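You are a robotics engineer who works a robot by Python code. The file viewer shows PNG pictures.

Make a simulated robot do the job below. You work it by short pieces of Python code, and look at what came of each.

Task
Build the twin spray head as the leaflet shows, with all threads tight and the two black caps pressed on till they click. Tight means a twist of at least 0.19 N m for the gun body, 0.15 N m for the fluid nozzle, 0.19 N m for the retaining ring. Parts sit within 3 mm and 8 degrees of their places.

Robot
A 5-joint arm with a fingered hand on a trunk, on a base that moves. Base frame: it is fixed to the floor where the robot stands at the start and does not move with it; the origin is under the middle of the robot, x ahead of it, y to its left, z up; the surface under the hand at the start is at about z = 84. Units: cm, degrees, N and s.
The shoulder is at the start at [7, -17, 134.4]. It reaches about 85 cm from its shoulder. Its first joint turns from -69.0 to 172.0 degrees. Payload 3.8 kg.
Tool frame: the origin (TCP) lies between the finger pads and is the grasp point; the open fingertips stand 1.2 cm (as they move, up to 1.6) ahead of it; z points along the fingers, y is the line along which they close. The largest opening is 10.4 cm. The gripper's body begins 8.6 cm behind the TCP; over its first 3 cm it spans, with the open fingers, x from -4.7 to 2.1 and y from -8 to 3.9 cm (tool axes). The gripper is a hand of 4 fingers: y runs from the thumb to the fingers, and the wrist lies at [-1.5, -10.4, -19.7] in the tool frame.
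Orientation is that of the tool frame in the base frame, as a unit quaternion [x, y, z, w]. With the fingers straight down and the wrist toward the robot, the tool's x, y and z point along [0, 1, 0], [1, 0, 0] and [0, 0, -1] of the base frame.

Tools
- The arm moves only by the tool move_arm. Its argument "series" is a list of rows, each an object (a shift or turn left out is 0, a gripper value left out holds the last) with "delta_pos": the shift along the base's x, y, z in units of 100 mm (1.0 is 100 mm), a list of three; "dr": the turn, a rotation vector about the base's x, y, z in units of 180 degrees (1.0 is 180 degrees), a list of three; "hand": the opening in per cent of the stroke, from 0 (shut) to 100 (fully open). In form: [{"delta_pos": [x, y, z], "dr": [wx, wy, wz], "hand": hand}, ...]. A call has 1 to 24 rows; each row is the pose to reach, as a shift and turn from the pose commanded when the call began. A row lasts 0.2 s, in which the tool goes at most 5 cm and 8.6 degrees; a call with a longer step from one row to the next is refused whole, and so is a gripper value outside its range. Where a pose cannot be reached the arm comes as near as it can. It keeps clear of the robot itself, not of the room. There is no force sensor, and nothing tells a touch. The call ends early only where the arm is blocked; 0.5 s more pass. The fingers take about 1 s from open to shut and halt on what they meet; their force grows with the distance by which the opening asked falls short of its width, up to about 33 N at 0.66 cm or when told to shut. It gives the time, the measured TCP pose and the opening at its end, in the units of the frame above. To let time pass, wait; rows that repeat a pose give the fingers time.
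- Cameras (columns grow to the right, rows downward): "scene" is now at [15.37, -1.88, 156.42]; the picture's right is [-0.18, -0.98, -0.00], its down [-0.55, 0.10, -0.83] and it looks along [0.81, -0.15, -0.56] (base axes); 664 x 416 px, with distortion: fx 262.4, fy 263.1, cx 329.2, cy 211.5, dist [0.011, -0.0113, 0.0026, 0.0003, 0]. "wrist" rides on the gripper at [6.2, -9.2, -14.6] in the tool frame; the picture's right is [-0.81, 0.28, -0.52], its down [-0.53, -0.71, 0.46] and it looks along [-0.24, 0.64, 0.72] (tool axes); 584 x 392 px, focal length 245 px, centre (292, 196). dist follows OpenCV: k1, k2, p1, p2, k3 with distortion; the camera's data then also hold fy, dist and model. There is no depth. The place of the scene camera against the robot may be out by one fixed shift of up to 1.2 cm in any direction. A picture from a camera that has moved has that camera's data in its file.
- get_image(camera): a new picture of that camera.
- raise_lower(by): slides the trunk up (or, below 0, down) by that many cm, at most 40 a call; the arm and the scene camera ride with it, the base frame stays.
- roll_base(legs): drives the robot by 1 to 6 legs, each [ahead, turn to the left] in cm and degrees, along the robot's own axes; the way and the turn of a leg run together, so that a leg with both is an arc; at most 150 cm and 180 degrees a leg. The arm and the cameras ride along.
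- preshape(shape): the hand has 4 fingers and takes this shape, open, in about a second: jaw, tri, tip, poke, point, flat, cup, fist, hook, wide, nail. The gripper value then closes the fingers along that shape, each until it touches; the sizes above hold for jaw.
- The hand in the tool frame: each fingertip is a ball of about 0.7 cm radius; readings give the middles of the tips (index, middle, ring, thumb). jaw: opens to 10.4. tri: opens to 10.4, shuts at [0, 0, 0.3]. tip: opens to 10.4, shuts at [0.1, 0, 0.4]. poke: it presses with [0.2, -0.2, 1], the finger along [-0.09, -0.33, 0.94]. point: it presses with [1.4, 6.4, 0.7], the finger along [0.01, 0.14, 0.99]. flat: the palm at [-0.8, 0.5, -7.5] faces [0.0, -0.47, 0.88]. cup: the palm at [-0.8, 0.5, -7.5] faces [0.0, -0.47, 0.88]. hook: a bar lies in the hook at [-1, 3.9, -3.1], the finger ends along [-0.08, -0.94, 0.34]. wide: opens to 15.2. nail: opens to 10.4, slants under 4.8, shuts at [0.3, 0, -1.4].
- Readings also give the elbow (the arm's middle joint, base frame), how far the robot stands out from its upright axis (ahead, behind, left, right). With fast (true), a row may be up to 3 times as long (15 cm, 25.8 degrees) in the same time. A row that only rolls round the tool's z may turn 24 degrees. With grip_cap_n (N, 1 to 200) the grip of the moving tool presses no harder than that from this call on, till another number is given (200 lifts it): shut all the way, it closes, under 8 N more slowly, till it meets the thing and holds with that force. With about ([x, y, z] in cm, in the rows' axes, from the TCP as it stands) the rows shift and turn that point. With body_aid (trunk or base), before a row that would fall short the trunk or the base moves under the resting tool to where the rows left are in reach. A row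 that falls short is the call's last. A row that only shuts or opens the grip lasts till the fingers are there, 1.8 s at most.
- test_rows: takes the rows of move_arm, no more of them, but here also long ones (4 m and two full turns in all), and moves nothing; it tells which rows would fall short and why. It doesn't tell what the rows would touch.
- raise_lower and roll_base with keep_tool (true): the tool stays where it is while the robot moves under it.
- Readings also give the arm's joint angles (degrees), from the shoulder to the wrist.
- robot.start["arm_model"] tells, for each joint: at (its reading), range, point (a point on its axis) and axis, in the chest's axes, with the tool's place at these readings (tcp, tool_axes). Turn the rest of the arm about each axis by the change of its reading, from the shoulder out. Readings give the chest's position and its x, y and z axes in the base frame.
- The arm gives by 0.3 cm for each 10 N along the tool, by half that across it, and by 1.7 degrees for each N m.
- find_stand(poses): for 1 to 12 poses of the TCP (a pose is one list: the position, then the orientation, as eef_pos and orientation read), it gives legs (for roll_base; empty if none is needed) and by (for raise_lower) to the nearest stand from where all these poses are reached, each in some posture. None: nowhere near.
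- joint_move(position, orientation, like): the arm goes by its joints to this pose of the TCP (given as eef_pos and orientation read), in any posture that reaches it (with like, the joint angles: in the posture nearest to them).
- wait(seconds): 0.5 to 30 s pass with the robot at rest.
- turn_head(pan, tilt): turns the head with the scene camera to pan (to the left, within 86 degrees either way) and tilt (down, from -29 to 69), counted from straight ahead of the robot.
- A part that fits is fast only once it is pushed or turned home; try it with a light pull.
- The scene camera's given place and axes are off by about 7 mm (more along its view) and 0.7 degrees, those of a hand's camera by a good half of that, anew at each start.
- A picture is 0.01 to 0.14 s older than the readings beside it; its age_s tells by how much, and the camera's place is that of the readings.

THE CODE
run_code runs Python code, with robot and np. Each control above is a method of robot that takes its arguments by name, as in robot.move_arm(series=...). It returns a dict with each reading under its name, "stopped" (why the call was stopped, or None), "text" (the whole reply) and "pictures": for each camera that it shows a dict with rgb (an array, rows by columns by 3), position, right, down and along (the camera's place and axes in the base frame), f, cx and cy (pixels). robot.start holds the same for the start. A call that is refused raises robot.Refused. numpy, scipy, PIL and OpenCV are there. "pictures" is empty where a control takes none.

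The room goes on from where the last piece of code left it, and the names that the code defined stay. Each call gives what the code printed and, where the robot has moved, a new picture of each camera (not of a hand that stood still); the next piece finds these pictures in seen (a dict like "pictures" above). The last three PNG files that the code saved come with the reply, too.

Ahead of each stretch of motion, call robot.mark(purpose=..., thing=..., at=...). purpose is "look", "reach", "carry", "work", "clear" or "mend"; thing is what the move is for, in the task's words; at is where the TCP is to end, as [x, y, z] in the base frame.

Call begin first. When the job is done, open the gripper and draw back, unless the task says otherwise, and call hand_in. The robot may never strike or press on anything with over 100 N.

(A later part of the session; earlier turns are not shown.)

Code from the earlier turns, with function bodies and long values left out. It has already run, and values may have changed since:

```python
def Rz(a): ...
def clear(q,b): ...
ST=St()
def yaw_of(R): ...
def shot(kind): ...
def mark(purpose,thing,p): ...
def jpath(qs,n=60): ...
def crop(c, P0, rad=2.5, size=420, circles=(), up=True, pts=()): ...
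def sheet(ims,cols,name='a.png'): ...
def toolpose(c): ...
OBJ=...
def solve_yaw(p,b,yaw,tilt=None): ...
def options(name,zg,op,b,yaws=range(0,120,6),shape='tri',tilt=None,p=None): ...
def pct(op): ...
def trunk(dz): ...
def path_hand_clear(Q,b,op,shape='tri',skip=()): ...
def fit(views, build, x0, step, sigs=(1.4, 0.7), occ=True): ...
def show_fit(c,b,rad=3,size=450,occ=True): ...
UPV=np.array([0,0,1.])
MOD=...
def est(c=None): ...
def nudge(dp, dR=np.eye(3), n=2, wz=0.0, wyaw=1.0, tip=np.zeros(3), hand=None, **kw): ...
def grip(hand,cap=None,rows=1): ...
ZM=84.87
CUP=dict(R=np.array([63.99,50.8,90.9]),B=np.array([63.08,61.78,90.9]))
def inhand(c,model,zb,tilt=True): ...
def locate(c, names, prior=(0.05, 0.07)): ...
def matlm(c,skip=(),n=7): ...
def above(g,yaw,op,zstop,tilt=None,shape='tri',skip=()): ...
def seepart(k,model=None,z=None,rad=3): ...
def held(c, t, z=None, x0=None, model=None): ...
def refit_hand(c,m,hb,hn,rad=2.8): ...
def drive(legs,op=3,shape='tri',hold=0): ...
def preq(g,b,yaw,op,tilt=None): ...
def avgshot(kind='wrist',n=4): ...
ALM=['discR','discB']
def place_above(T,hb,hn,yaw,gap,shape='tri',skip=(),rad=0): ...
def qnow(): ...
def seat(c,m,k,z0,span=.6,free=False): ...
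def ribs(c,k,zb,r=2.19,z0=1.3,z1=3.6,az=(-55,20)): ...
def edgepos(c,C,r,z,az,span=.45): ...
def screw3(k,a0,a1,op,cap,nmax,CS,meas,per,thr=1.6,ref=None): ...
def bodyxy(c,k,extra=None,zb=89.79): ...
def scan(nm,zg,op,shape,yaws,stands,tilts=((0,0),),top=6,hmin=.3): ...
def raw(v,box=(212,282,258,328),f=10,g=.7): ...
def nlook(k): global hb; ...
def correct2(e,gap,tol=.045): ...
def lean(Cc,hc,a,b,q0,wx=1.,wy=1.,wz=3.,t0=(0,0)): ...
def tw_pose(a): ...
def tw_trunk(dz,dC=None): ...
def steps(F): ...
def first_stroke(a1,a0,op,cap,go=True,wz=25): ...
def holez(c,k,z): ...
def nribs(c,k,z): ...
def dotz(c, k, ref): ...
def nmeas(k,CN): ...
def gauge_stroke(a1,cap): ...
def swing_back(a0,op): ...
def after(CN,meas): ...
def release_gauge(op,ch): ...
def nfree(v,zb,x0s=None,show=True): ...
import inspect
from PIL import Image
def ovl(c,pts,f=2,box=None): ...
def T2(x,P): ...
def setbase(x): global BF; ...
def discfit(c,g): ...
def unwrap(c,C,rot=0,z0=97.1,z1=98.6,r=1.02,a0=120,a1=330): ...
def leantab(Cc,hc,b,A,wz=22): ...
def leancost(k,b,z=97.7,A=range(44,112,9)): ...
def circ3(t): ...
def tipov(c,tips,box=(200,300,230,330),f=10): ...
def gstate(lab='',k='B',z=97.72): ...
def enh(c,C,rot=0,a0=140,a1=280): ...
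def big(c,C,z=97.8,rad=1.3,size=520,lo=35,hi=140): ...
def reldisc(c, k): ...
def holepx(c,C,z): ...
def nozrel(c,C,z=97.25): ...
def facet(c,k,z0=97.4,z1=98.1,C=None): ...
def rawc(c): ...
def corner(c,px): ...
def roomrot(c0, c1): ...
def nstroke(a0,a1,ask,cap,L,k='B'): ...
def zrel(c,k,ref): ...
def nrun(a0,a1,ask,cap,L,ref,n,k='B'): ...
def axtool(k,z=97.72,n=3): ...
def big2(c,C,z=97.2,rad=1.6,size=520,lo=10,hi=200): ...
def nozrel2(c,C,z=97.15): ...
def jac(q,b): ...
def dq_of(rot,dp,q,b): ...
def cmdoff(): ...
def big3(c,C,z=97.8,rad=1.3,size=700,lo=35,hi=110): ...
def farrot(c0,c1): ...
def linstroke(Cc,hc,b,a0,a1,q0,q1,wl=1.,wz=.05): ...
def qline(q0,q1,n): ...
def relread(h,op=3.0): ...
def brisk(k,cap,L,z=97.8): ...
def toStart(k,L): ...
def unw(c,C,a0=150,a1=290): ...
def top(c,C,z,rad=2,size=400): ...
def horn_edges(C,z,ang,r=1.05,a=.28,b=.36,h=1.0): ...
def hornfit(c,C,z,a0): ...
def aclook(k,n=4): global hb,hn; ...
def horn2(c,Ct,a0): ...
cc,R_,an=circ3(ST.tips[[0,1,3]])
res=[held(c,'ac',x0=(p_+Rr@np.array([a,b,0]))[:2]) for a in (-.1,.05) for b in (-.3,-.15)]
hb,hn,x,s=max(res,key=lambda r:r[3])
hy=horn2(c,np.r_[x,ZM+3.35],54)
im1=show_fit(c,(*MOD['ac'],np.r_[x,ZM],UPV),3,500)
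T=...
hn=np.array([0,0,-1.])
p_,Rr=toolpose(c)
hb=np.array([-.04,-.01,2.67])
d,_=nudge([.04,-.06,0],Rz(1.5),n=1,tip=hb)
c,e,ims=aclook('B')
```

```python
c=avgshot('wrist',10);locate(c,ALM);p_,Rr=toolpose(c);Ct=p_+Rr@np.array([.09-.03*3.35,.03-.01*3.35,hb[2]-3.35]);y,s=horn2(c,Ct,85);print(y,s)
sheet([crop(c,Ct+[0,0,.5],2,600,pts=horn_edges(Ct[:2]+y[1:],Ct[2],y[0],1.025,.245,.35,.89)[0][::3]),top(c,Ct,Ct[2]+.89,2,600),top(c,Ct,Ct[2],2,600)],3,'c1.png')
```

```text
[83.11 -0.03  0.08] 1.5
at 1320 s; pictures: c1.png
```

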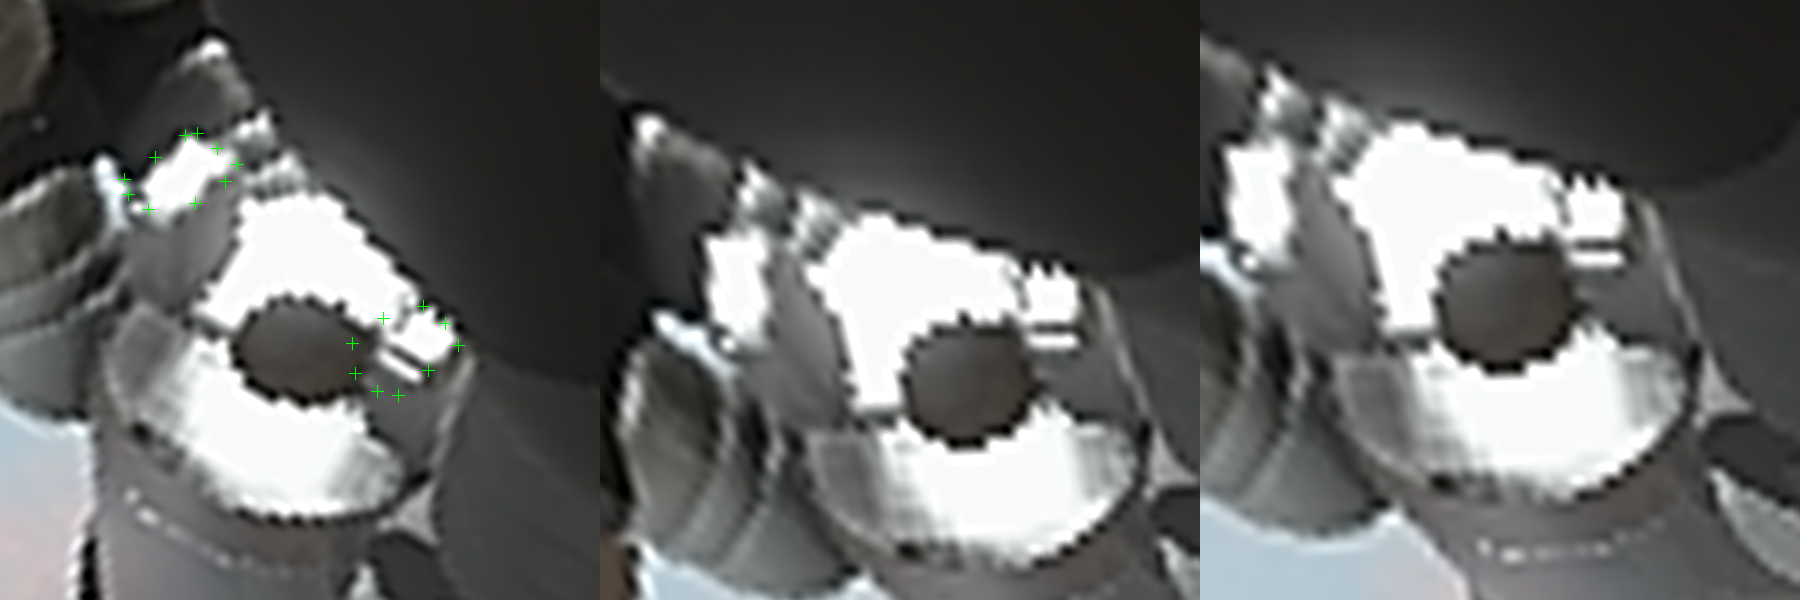

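```python
d,_=nudge([-.05,0,0],n=1,tip=hb,wz=1,wyaw=.1)
trunk(-.05-e[2]-d[2]);hb=np.array([.03,.01,2.67]);c,e,ims=aclook('B');print(ST.op,circ3(ST.tips[[0,1,3]]),seat(c,MOD['ac'],'B',96.8));sheet(ims,2,'c1.png')
```

```text
['discB'] [0.01 0.05 0.01] body [-0.02  0.  ] | free [ 0.06  0.01 -0.02 -0.  ] 1.48 fixed tilt [0.01 0.01] 1.45 | err [-0.09  0.03  0.03] tilt [-0.   0.1] horns (np.float64(81.0), np.float64(1.28)) yaw 72.5
2.06 (array([ 0.01, -0.15]), np.float64(1.97), array([ 64., 115., -89.])) (np.float64(96.713), np.float64(1.3))
at 1322 s; pictures: scene, wrist, c1.png
```

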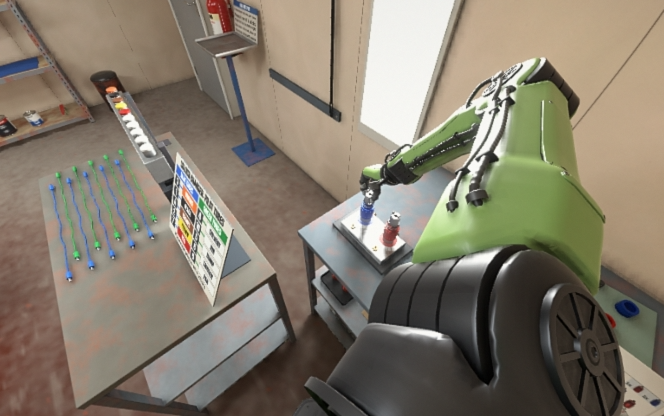

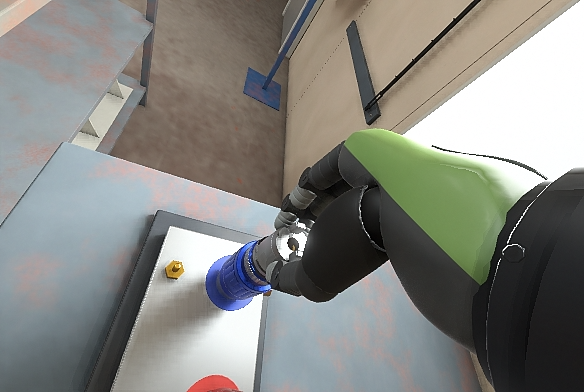

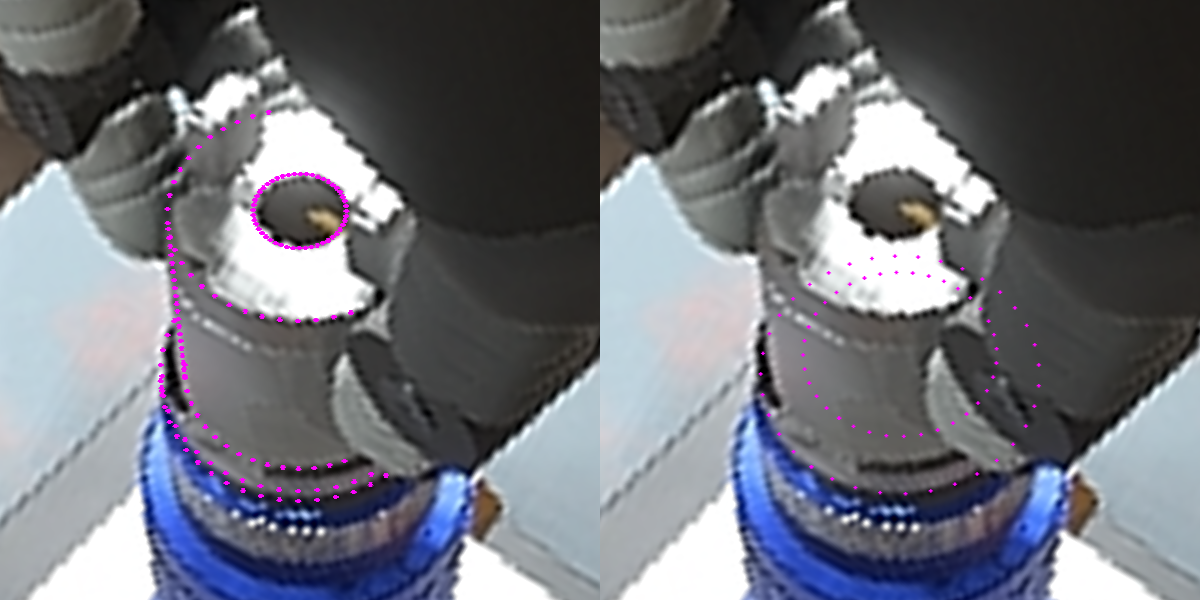

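```python
mark('clear','air cap',ST.p+[0,0,4.8])
grip(pct(5.2));c0=avgshot('wrist',10);locate(c0,ALM);trunk(148.2-ST.b[3]);OBJ['cupB']=('cupAc',*CUP['B'][:2],87.52)
c=avgshot('wrist',12);print(locate(c,ALM)[1].round(2),bodyxy(c,'B'),seat(c,MOD['ac'],'B',96.8))
x,s=fit([c],lambda x:(*MOD['ac'],np.r_[x[:2],96.77],np.array([x[2],x[3],1.])),[*CUP['B'][:2],0,0],[.04,.04,.02,.02]);Ct=np.r_[x[:2]+x[2:]*3.35,100.12];print(x-[*CUP['B'][:2],0,0],s,horn2(c,Ct,88),horn2(c0,Ct,88))
def grid(a):
    a=a.copy();a[::50,::3]=(255,0,255);return a
sheet([crop(c,T+[0,0,1.5],3.4,600),grid(top(c,Ct,101.0,2,600)),grid(top(c0,Ct,101.0,2,600))],3,'c1.png')
```

```text
[ 0.02  0.04 -0.01  0.04 -0.02  0.  ] (array([-0.01,  0.01]), np.float64(1.16)) (np.float64(96.671), np.float64(1.47))
[-0.09 -0.02  0.01  0.01] 1.5813368705748496 (array([90.42,  0.  ,  0.1 ]), np.float64(1.04)) (array([85.42, -0.03,  0.11]), np.float64(1.51))
at 1324 s; pictures: scene, wrist, c1.png
```

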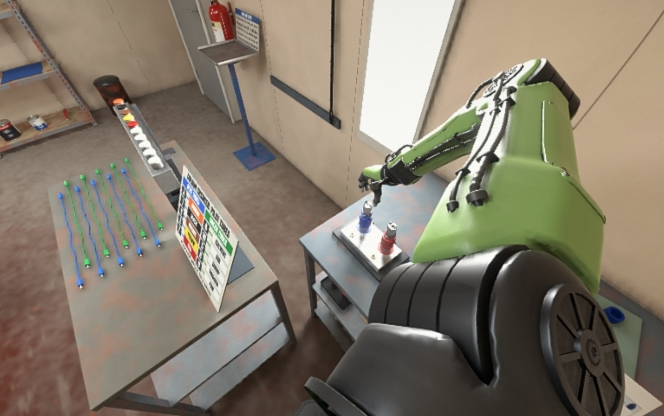

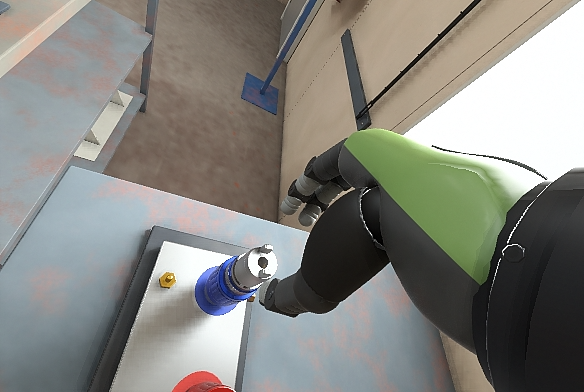

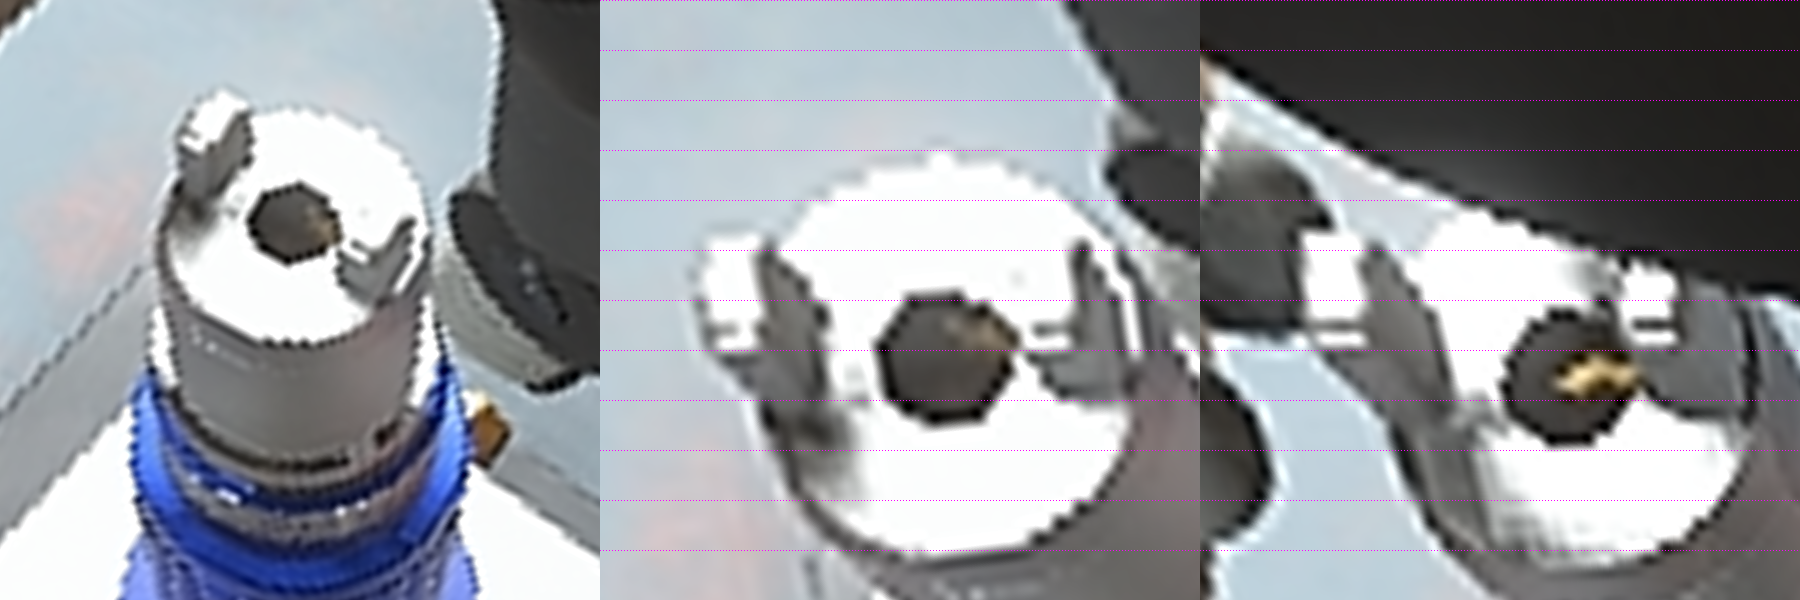

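```python
o=scan('ringR',ZM+1.75,6.2,'tri',(15,22,30,38,46),[(13.28,v,h) for v in (-4,1,6,11) for h in (44,50,56,62)],top=22)
print()
o=scan('ringB',ZM+1.75,6.2,'tri',(5,12,18,25,32),[(u,v,h) for u in (13.28,15.3) for v in (-12,-8,-4,0) for h in (44,50,56,62)],tilts=((0,0),(-4,0),(-8,0)),top=22)
```

```text
ringR (4.2, 3.2, 15, (0, 0), (13.28, 6, 56), np.float64(126.6), [-64, 97, 59, 7, 133])
ringR (4.0, 3.2, 15, (0, 0), (13.28, 6, 62), np.float64(128.6), [-62, 89, 55, 9, 129])
ringR (3.0, 3.2, 15, (0, 0), (13.28, 11, 44), np.float64(121.6), [-63, 110, 60, 12, 135])
ringR (3.2, 3.2, 15, (0, 0), (13.28, 11, 50), np.float64(124.1), [-62, 101, 57, 12, 131])
ringR (3.0, 3.2, 15, (0, 0), (13.28, 11, 56), np.float64(126.3), [-61, 92, 53, 14, 127])
ringR (2.7, 3.2, 15, (0, 0), (13.28, 11, 62), np.float64(128.2), [-60, 84, 47, 16, 124])
ringR (5.8, 3.6, 22, (0, 0), (13.28, -4, 62), np.float64(127.2), [-63, 98, 63, 4, 133])
ringR (4.6, 3.6, 22, (0, 0), (13.28, 1, 44), np.float64(120.1), [-63, 120, 67, 8, 139])
ringR (5.0, 3.6, 22, (0, 0), (13.28, 1, 50), np.float64(122.9), [-63, 110, 65, 7, 134])
ringR (5.0, 3.6, 22, (0, 0), (13.28, 1, 56), np.float64(125.5), [-62, 101, 62, 8, 130])
ringR (4.7, 3.6, 22, (0, 0), (13.28, 1, 62), np.float64(127.8), [-61, 92, 58, 9, 126])
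ringR (3.5, 3.6, 22, (0, 0), (13.28, 6, 44), np.float64(120.2), [-61, 114, 63, 13, 132])
ringR (3.8, 3.6, 22, (0, 0), (13.28, 6, 50), np.float64(123.1), [-61, 104, 61, 12, 128])
ringR (3.7, 3.6, 22, (0, 0), (13.28, 6, 56), np.float64(125.7), [-60, 95, 57, 13, 124])
ringR (3.4, 3.6, 22, (0, 0), (13.28, 6, 62), np.float64(128.0), [-59, 87, 52, 15, 120])
ringR (5.3, 4.1, 30, (0, 0), (13.28, -4, 44), np.float64(116.9), [-60, 124, 67, 13, 136])
ringR (5.8, 4.1, 30, (0, 0), (13.28, -4, 50), np.float64(120.5), [-60, 115, 66, 11, 131])
ringR (6.0, 4.1, 30, (0, 0), (13.28, -4, 56), np.float64(123.5), [-60, 105, 64, 10, 127])
ringR (5.8, 4.1, 30, (0, 0), (13.28, -4, 62), np.float64(126.2), [-59, 96, 60, 11, 123])
ringR (4.3, 4.1, 30, (0, 0), (13.28, 1, 44), np.float64(117.7), [-58, 118, 65, 16, 129])
ringR (4.7, 4.1, 30, (0, 0), (13.28, 1, 50), np.float64(121.2), [-59, 108, 63, 14, 125])
ringR (4.7, 4.1, 30, (0, 0), (13.28, 1, 56), np.float64(124.3), [-58, 99, 60, 15, 121])

ringB (3.0, 4.0, 18, (-4, 0), (15.3, -4, 56), np.float64(116.8), [-64, 109, 46, 19, 142])
ringB (2.8, 4.0, 18, (-4, 0), (15.3, -4, 62), np.float64(118.9), [-63, 101, 43, 19, 138])
ringB (3.3, 3.7, 25, (-4, 0), (15.3, -12, 44), np.float64(106.0), [-63, 135, 44, 28, 151])
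ringB (4.5, 3.7, 25, (-4, 0), (15.3, -12, 50), np.float64(110.8), [-64, 126, 47, 23, 147])
ringB (5.0, 3.7, 25, (-4, 0), (15.3, -12, 56), np.float64(114.2), [-64, 116, 48, 20, 143])
ringB (5.1, 3.7, 25, (-4, 0), (15.3, -12, 62), np.float64(117.0), [-63, 107, 46, 20, 139])
ringB (3.2, 3.7, 25, (-4, 0), (15.3, -8, 50), np.float64(110.9), [-62, 121, 47, 25, 142])
ringB (3.6, 3.7, 25, (-4, 0), (15.3, -8, 56), np.float64(114.4), [-62, 112, 46, 23, 138])
ringB (3.6, 3.7, 25, (-4, 0), (15.3, -8, 62), np.float64(117.2), [-61, 103, 44, 23, 134])
ringB (3.8, 3.3, 32, (-4, 0), (15.3, -12, 50), np.float64(106.1), [-59, 125, 43, 32, 139])
ringB (4.3, 3.3, 32, (-4, 0), (15.3, -12, 56), np.float64(111.0), [-59, 115, 45, 28, 135])
ringB (4.2, 3.3, 32, (-4, 0), (15.3, -12, 62), np.float64(114.6), [-59, 106, 43, 27, 131])
ringB (2.6, 3.3, 32, (-4, 0), (15.3, -8, 56), np.float64(111.4), [-58, 111, 42, 31, 131])
ringB (3.9, 3.6, 12, (-8, 0), (15.3, -4, 62), np.float64(120.9), [-64, 100, 50, 7, 142])
ringB (2.5, 3.6, 12, (-8, 0), (15.3, 0, 50), np.float64(116.2), [-64, 113, 51, 10, 145])
ringB (2.6, 3.6, 12, (-8, 0), (15.3, 0, 56), np.float64(118.6), [-62, 104, 49, 10, 141])
ringB (6.3, 3.9, 18, (-8, 0), (15.3, -12, 62), np.float64(119.3), [-64, 107, 53, 6, 144])
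ringB (3.9, 3.9, 18, (-8, 0), (15.3, -8, 44), np.float64(111.1), [-64, 130, 53, 13, 151])
ringB (4.8, 3.9, 18, (-8, 0), (15.3, -8, 50), np.float64(114.4), [-63, 120, 54, 10, 147])
ringB (5.2, 3.9, 18, (-8, 0), (15.3, -8, 56), np.float64(117.1), [-63, 111, 53, 9, 143])
ringB (5.1, 3.9, 18, (-8, 0), (15.3, -8, 62), np.float64(119.6), [-61, 102, 51, 9, 138])
ringB (2.7, 3.9, 18, (-8, 0), (15.3, -4, 44), np.float64(110.7), [-61, 125, 53, 15, 146])
at 1324 s; pictures: none, as the robot has not moved
```

```python
hcR=np.array([0,.05,.4]);res=[]
for h in (90,91,92,93):
    for tz in (141,141.5,142,142.5,143,143.5):
        b=np.array([13.28,11.0,h,tz]);T_=leantab(np.r_[CUP['R'][:2],96.6],hcR,b,range(44,113,8),13);res.append((round(np.hypot(T_[:,1],T_[:,2]).max(),1),h,tz,T_[:,2].round(0).tolist(),abs(T_[:,1]).max().round(1),abs(T_[:,3]).max().round(2)))
res.sort(key=lambda x:x[0])
for r in res[:6]: print(r)
for h in (91,92): options('cupR',0,5,(13.28,11.0,h),(98,104,110,116),p=[*CUP['R'][:2],97.2])
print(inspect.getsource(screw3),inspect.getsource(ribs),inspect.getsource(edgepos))
o=scan('ringR',ZM+1.75,6.2,'tri',(18,22,26),[(13.28,11,h) for h in (50,56,60)],top=9)
```

```text
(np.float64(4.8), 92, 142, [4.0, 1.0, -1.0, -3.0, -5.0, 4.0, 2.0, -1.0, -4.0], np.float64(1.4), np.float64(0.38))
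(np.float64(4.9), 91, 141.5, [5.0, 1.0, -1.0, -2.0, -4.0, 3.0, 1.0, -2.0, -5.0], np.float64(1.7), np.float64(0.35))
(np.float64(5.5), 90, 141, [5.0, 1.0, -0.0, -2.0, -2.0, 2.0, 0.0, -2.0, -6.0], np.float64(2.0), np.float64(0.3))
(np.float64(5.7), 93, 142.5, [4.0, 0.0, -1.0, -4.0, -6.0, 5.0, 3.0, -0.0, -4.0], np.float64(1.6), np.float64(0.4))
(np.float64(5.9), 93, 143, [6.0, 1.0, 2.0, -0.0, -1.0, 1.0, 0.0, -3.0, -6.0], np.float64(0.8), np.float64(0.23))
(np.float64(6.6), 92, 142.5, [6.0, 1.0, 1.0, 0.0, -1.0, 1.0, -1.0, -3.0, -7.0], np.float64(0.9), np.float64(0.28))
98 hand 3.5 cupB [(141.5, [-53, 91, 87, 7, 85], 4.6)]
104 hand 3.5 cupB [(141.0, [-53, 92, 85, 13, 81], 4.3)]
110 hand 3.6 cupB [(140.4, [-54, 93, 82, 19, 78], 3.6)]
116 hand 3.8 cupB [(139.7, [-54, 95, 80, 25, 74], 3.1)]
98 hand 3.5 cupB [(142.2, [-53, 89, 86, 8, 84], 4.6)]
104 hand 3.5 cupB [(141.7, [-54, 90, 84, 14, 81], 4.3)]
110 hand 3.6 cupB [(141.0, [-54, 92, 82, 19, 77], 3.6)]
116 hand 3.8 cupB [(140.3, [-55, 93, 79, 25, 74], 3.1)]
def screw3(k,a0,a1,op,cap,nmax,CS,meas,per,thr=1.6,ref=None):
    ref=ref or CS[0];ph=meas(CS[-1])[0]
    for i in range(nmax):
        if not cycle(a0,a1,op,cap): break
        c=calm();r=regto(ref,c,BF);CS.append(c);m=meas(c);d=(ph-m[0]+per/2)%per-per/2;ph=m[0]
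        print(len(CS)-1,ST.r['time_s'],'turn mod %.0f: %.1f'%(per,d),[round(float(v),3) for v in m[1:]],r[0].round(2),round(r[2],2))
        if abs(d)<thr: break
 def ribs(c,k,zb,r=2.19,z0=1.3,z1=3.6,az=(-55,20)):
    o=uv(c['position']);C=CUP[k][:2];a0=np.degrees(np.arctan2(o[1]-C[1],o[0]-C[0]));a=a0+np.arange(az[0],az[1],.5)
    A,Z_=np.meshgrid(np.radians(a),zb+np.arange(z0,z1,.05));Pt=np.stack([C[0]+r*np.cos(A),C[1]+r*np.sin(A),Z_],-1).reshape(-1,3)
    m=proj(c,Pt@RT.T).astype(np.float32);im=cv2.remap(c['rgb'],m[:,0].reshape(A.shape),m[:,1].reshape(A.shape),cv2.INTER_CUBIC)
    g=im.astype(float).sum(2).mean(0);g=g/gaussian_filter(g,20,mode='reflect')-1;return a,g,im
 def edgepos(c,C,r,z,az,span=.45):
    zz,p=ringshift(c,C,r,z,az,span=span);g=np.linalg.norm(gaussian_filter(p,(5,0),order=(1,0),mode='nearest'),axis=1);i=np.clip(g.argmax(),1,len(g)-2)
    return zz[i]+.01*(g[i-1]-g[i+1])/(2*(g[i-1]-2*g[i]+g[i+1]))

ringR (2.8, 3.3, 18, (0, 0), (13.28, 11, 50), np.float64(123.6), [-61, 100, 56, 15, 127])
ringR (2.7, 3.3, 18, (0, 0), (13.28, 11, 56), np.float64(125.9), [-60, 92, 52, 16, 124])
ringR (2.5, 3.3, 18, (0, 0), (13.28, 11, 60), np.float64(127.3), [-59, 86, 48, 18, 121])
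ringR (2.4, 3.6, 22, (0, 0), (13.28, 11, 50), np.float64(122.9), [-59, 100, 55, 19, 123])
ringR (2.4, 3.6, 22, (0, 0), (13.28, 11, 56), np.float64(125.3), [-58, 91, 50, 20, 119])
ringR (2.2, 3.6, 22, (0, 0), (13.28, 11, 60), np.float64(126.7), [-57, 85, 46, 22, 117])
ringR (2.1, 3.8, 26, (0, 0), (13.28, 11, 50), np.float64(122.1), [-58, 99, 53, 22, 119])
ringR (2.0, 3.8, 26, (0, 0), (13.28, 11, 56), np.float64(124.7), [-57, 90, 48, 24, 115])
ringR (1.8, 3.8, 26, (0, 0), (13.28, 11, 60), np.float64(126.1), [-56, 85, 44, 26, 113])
at 1324 s; pictures: none, as the robot has not moved
```

```python
g=np.array([*OBJ['ringR'][1:3],ZM+1.75]);mark('reach','retaining ring',g);bP=(13.28,11.0,55.)
s,R=solve_yaw(g,bP,18);zt,qg=max(s,key=lambda a:a[0]);Q=jpath([qnow(),qg]);print(qg,path_hand_clear(Q,ST.b,6.2),min(clear(q,ST.b).min() for q in Q))
assert path_hand_clear(Q,ST.b,6.2)[0]>1.5
preq(g,bP,18,6.2);drive([[0,55-ST.b[2]]],6.2)
R=above(g,18,6.2,90.2,skip=['ringR']);c,x=seepart('ringR',rad=3.4)
Image.fromarray(crop(avgshot('wrist',8),np.r_[x,ZM+1.2],3.2,900)).save('a.png')
```

```text
[-60.11  92.98  52.75  16.   124.23] (np.float64(2.930637776460716), 'cupB') 16.99508873713106
drive: arm 16.4 base 0.7 hand 16.0 [ 13.29  11.    55.   148.06]
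   landed [ 13.34  11.03  55.3  148.05] None
trunk 125.7 [-60.01  92.43  52.59  16.01 123.92] arm clear 2.8 hand (np.float64(3.339773136227417), 'ringB')
t 1333.4 p [92.38 -7.44 90.22] yaw 17.9 z-axis [-0.1   0.05] q [-60.   92.4  52.6  15.9 124. ] b [ 13.29  10.99  55.31 129.44] op 6.23 stop None
2 [-0.03  0.08 -0.    0.05  0.02  0.03] tcp [92.43 -7.37 90.34] ringR [92.54 -7.37] map [92.54 -7.31] score 1.52
at 1333 s; pictures: scene, wrist, c1.png, a.png
```

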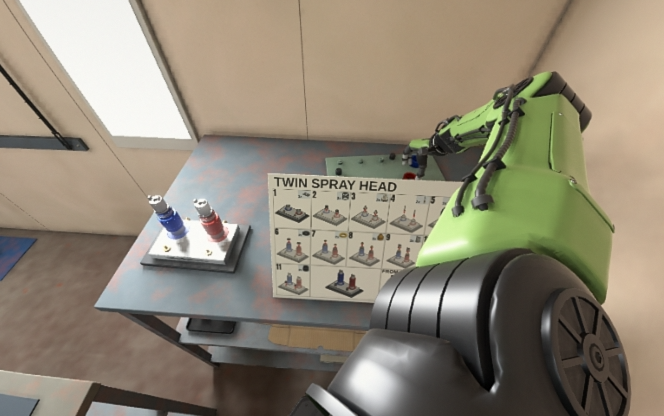

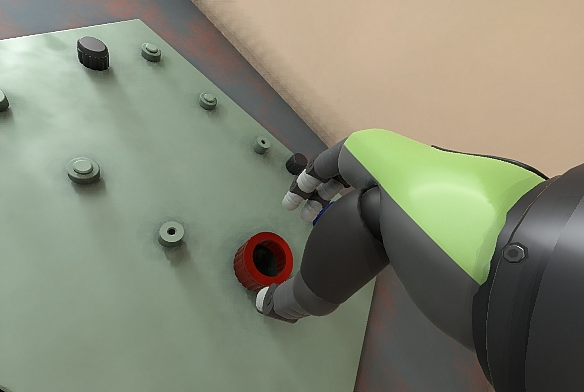

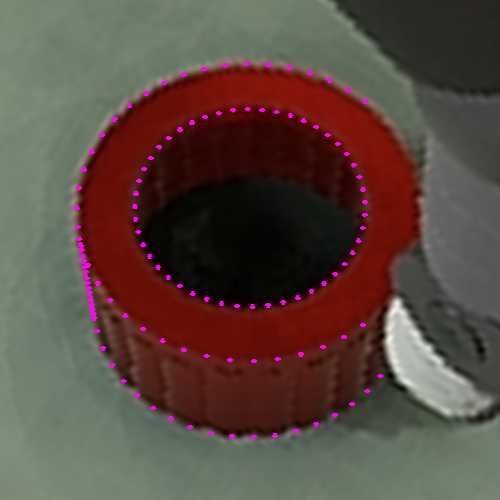

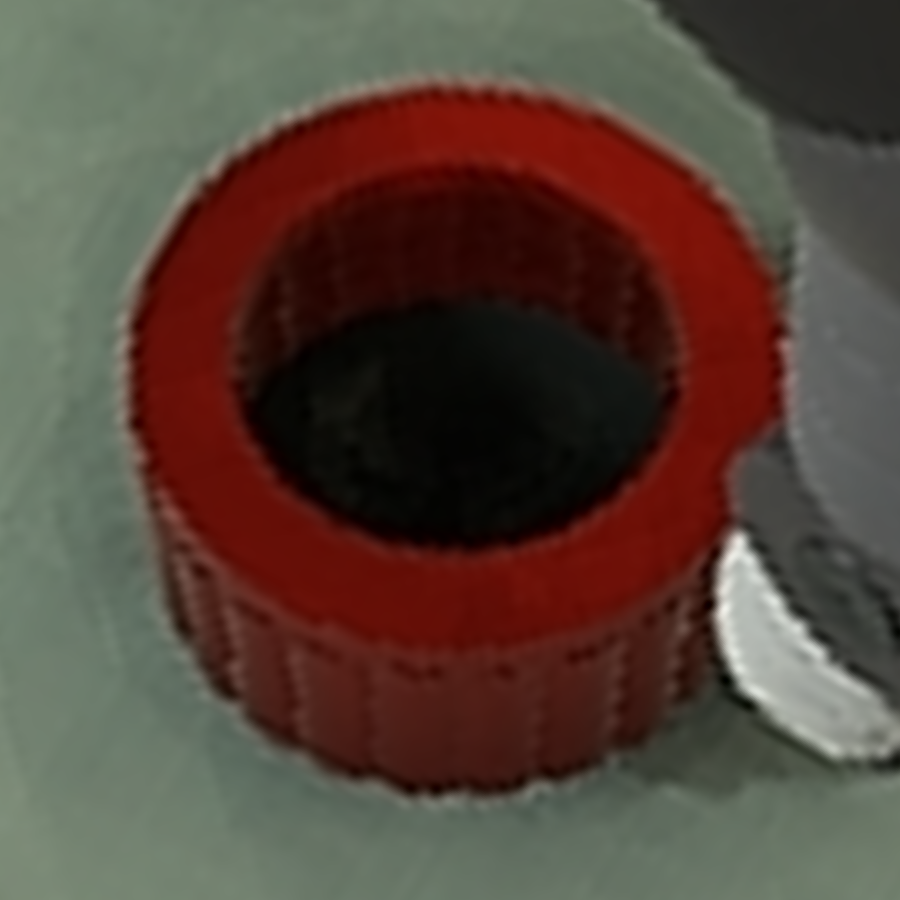

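```python
trunk(ZM+1.75-ST.pe[2]);grip(0,7,3);cc,R_,an=circ3(ST.tips[[0,1,3]]);print(ST.op,cc,R_,an,ST.tips[[0,1,3],2])
c=avgshot('wrist',6);r=locate(c,matlm(c,['ringR']));est(c);hb,hn,x,s=held(c,'ring',x0=x);print(hb,x,s)
im1=show_fit(c,(*MOD['ring'],np.r_[x,ZM],UPV),3.4,500)
if 2.6<R_<3.1:
    OBJ.pop('ringR');T=np.r_[CUP['R'][:2],95.5];mark('carry','retaining ring',T+[0,0,hb[2]])
    trunk(148.2-ST.b[3]);c=avgshot('wrist',4);est(c);print(ST.op,circ3(ST.tips[[0,1,3]]))
    xh,ims=refit_hand(c,MOD['ring'],hb,hn,3.4);sheet([im1]+ims,3,'c1.png')
```

```text
3.88 [-0.17 -0.24] 2.81 [ 68. 105. -87.] [0.35 0.44 0.33]
[-0.07 -0.04  1.64] [92.46 -7.42] 1.4601977529085726
3.7 (array([-0.16, -0.11]), np.float64(2.69), array([ 67., 106., -86.]))
in hand: was [-0.07 -0.04  0.   -0.  ] free [-0.1  -0.1   0.02  0.01] 1.46 no tilt [-0.06 -0.11] 1.41
at 1340 s; pictures: scene, wrist, c1.png
```

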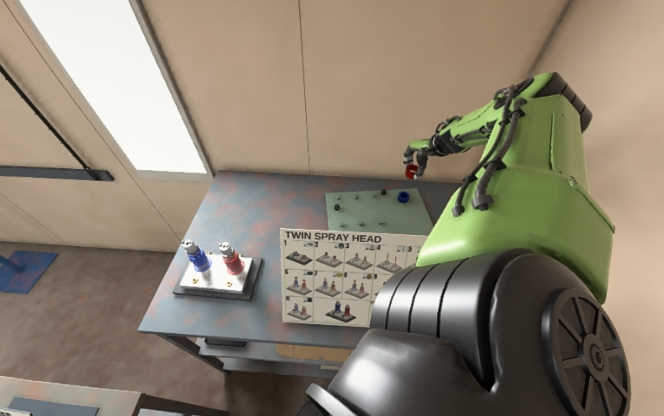

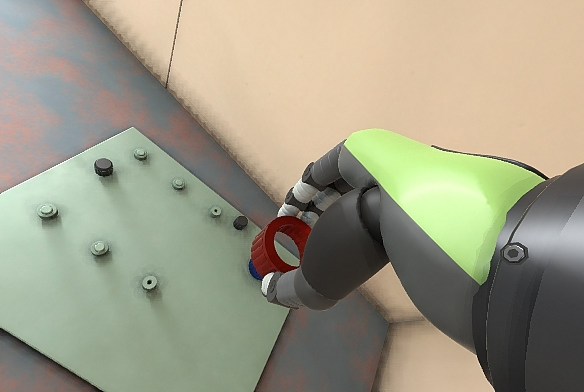

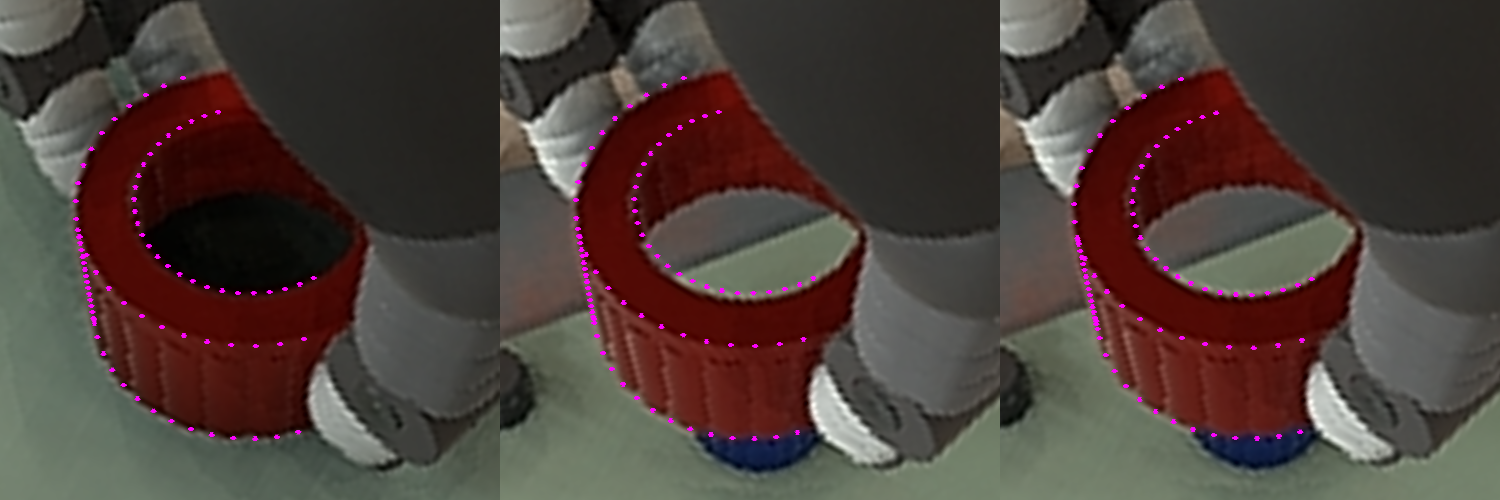

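```python
import inspect,time
print(MOD.keys(), OBJ.keys())
from PIL import Image
c=shot('wrist');Image.fromarray(c['rgb']).resize((1168,784)).save('c1.png')
c=shot('scene');Image.fromarray(c['rgb']).resize((1328,832)).save('c2.png')
```

```text
dict_keys(['dia', 'wash', 'ring', 'cap', 'piston', 'noz', 'ac', 'body', 'spring', 'needle']) dict_keys(['ndlA', 'ndlB', 'ringB', 'capA', 'capB', 'peg0', 'peg1', 'peg2', 'peg3', 'cupR', 'cupB'])
at 1340 s; pictures: c1.png, c2.png
```

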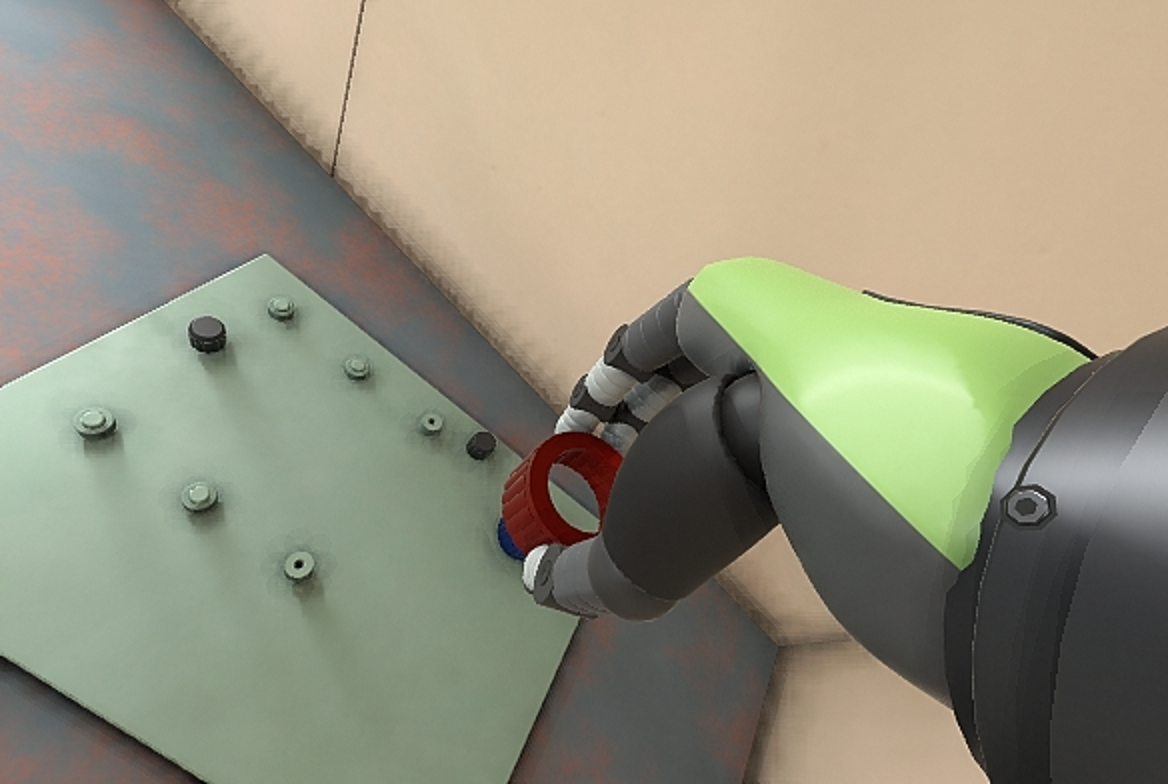

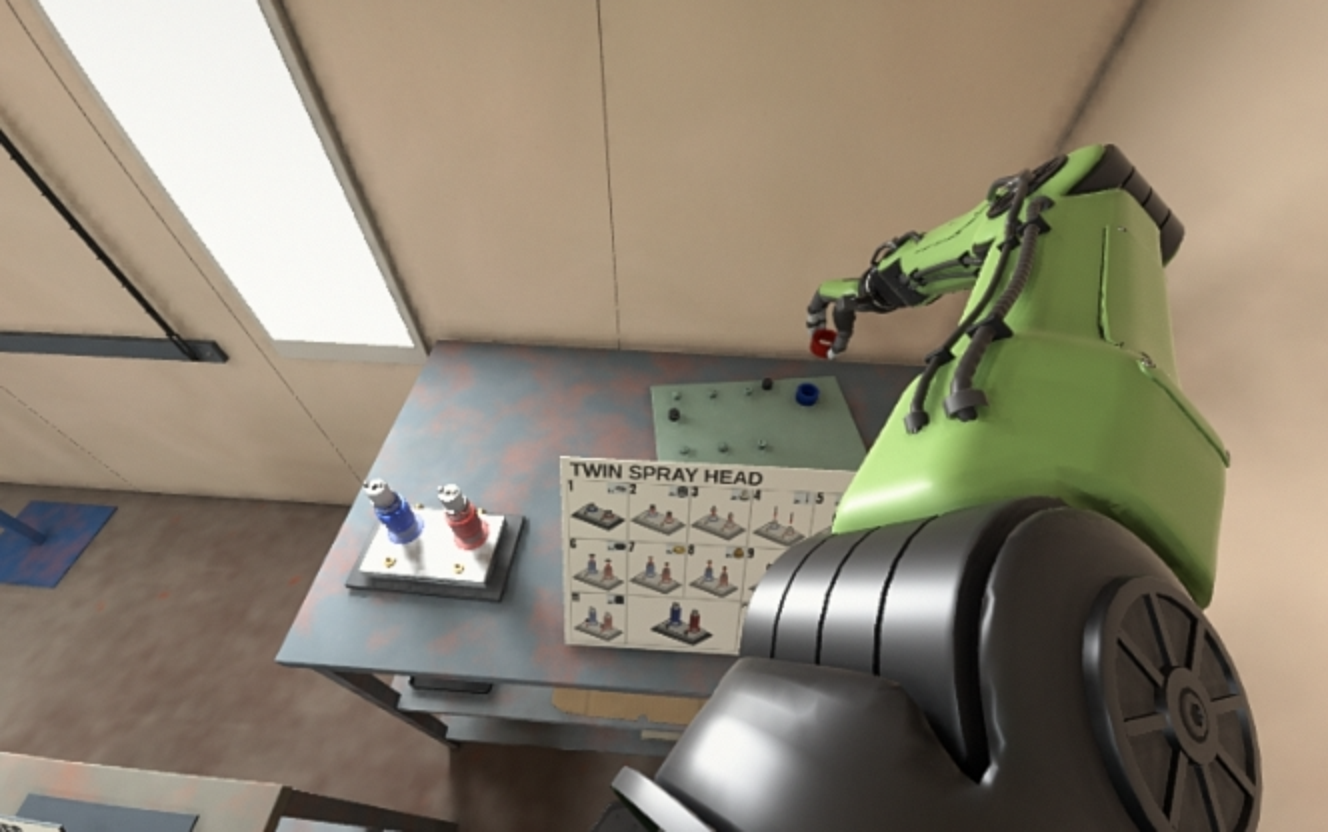

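```python
hb=np.array([-.08,-.10,1.64]);print(OBJ['ndlA'],OBJ['ndlB'])
mark('carry','red retaining ring',T-[0,0,-1.64])
drive([[0,91.5-ST.b[2]]],3.7,hold=1.7)
s,R=solve_yaw(np.array(T)+[0,0,1.64],ST.b,109,(0,0));print([(round(a,1),b.round(0)) for a,b in s])
```

```text
('holder', np.float64(88.86631845295425), np.float64(-0.745667678654194)) ('holder', np.float64(102.72918573117258), np.float64(1.4337980154752727))
drive: arm 16.1 base 0.7 hand 19.3 [ 13.27  11.04  91.5  148.09]
   landed [ 13.28  10.99  91.22 148.09] None
[(np.float64(140.6), array([-54.,  93.,  83.,  18.,  78.]))]
at 1342 s; pictures: scene, wrist
```

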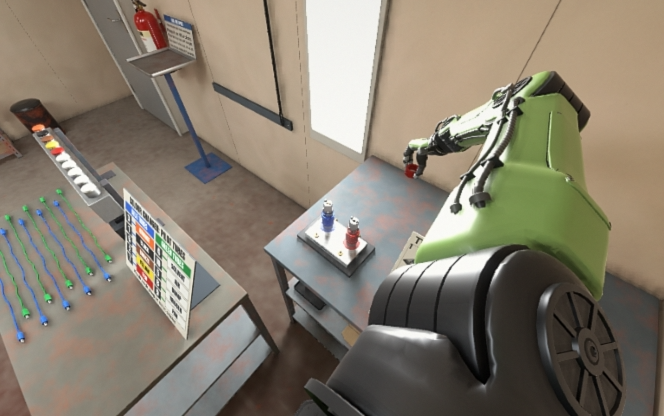

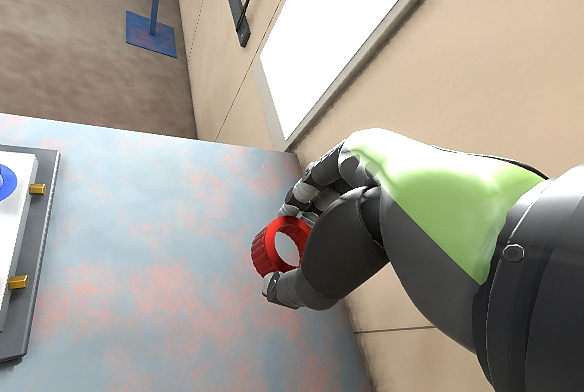

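```python
place_above(T,hb,hn,109,6.2,rad=2.3)
def rlook(k,n=4,zs=(96.75,)):
    global hb,hn
    c=avgshot('wrist',n);r=locate(c,ALM);est(c);p,R=toolpose(c);b=bodyxy(c,k)
    f=inhand(c,MOD['ring'],hb[2]);x0=[*hb[:2],-hn[0]/hn[2],-hn[1]/hn[2]];x,s=fit([c],f,x0,[.04,.04,.02,.02]);x2,s2=fit([c],lambda y:f([*y,*x0[2:]]),x0[:2],.04)
    e=p+R@np.r_[x2,hb[2]]-T
    print(r[0],r[1][:3].round(2),'body',b[0],'| free',x.round(2),'%.2f'%s,'fixed tilt',x2.round(2),'%.2f'%s2,'| err',e.round(2),'tilt',np.degrees(R@hn)[:2].round(1),'yaw %.1f'%yaw_of(R))
    return c,e,[show_fit(c,f([*x2,*x0[2:]]),3.8,600),crop(c,T+[0,0,3],4.5,600,[(np.r_[T[:2],100.12],1.39),(np.r_[T[:2],96.75],1.39),(np.r_[T[:2],96.21],1.7)])]
c,e,ims=rlook('R');sheet(ims,'c1.png') if 'name' in inspect.signature(sheet).parameters or True else None
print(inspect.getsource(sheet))
```

```text
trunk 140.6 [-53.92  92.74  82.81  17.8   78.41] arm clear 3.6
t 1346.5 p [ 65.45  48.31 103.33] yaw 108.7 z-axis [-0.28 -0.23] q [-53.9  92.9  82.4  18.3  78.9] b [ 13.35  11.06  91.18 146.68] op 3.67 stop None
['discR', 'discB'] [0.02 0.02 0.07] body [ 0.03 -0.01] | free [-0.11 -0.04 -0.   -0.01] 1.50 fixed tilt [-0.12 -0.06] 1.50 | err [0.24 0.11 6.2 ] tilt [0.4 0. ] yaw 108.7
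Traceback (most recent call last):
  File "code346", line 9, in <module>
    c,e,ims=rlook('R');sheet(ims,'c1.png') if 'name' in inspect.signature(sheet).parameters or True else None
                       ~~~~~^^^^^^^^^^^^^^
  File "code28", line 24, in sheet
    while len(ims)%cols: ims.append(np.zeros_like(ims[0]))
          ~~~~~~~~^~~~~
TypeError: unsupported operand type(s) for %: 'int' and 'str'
at 1347 s; pictures: scene, wrist
```

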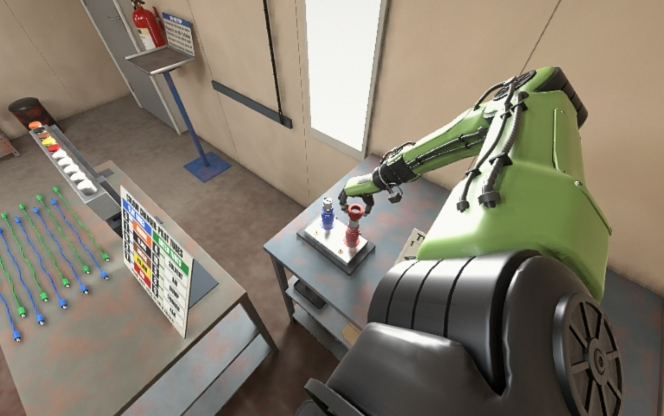

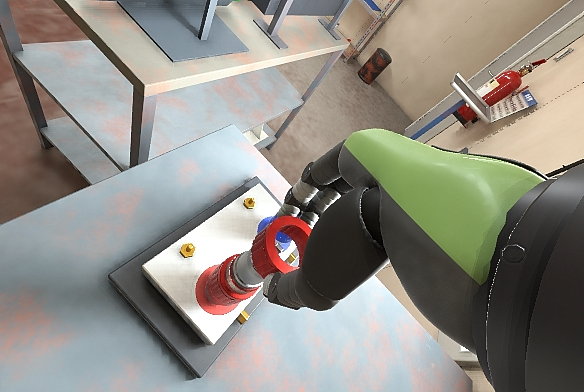

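```python
sheet(ims,2)
```

```text
at 1347 s; pictures: a.png
```

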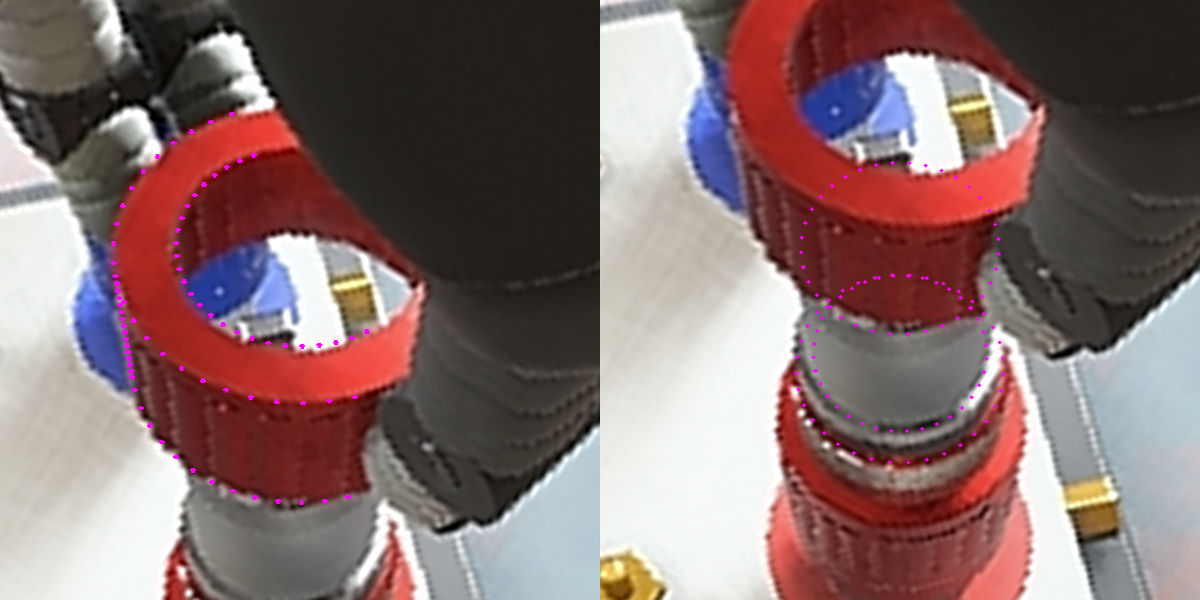

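```python
hb=np.array([-.11,-.06,1.64])
correct2(e,3.3)
c,e,ims=rlook('R');sheet(ims,2)
```

```text
['discR', 'discB'] [ 0.13 -0.04  0.04] body [-0.03  0.03] | free [-0.1  -0.01 -0.01 -0.01] 1.63 fixed tilt [-0.12 -0.03] 1.61 | err [0.05 0.09 3.48] tilt [ 0.1 -0.1] yaw 110.0
at 1348 s; pictures: scene, wrist, a.png
```

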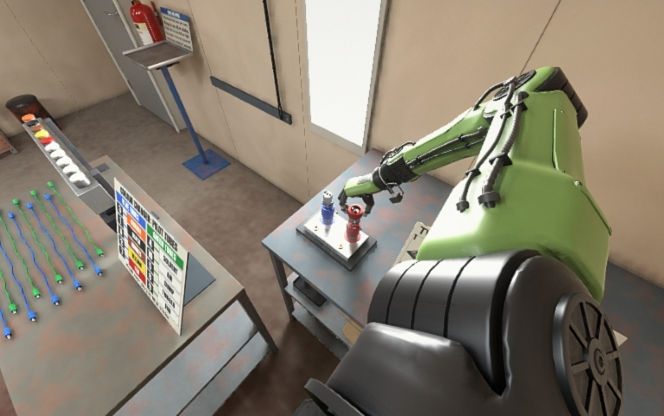

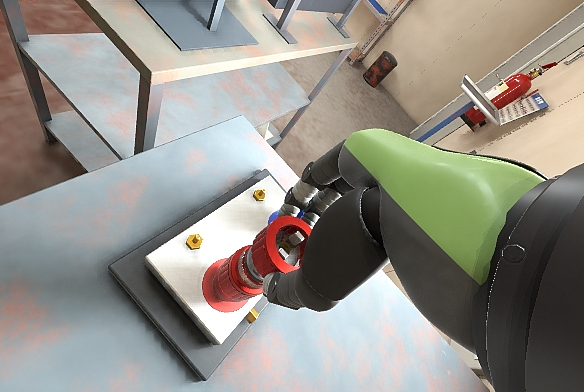

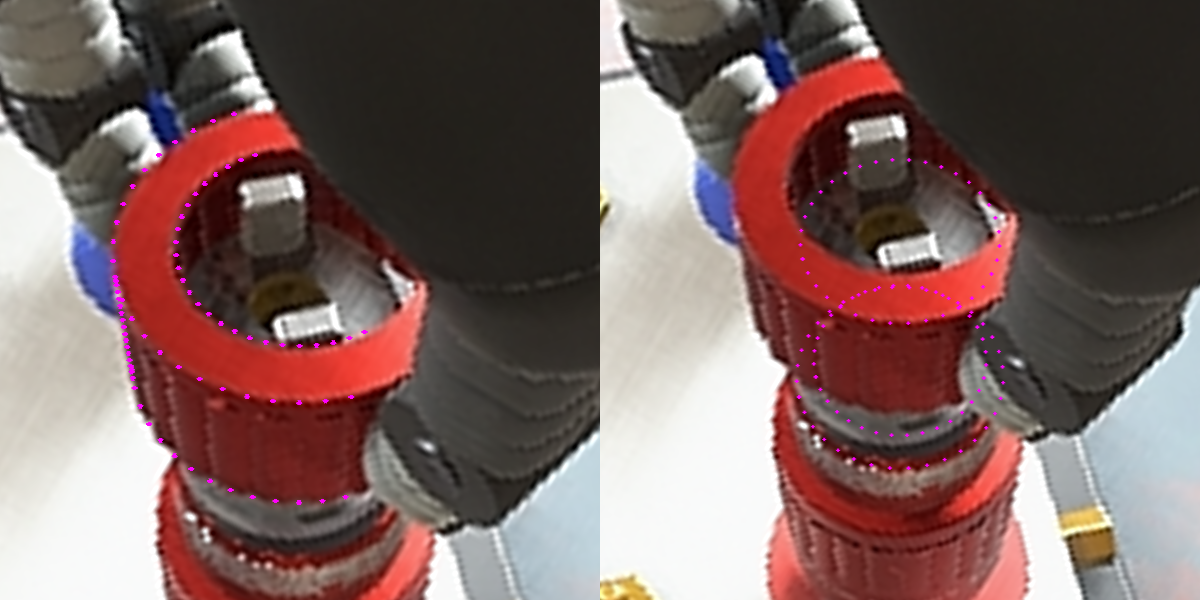

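```python
d,_=nudge(np.array([-.05,-.06,0]),n=1,tip=hb,wz=1,wyaw=.1);print(d)
c,e,ims=rlook('R')
if np.hypot(*e[:2])<.075:
    trunk(1.4-e[2]);c,e,im2=rlook('R');ims+=im2
sheet(ims,2)
```

```text
[-0.05 -0.06 -0.  ]
['discR'] [0.02 0.02 0.01] body [ 0.02 -0.  ] | free [-0.11 -0.03 -0.01 -0.  ] 1.61 fixed tilt [-0.13 -0.03] 1.61 | err [ 0.02 -0.01  3.35] tilt [0. 0.] yaw 110.5
['discR'] [-0.    0.03  0.01] body [-0.01 -0.  ] | free [-0.11 -0.03  0.   -0.  ] 1.36 fixed tilt [-0.1  -0.03] 1.35 | err [ 0.02 -0.03  1.45] tilt [0.1 0. ] yaw 110.6
at 1350 s; pictures: scene, wrist, a.png
```

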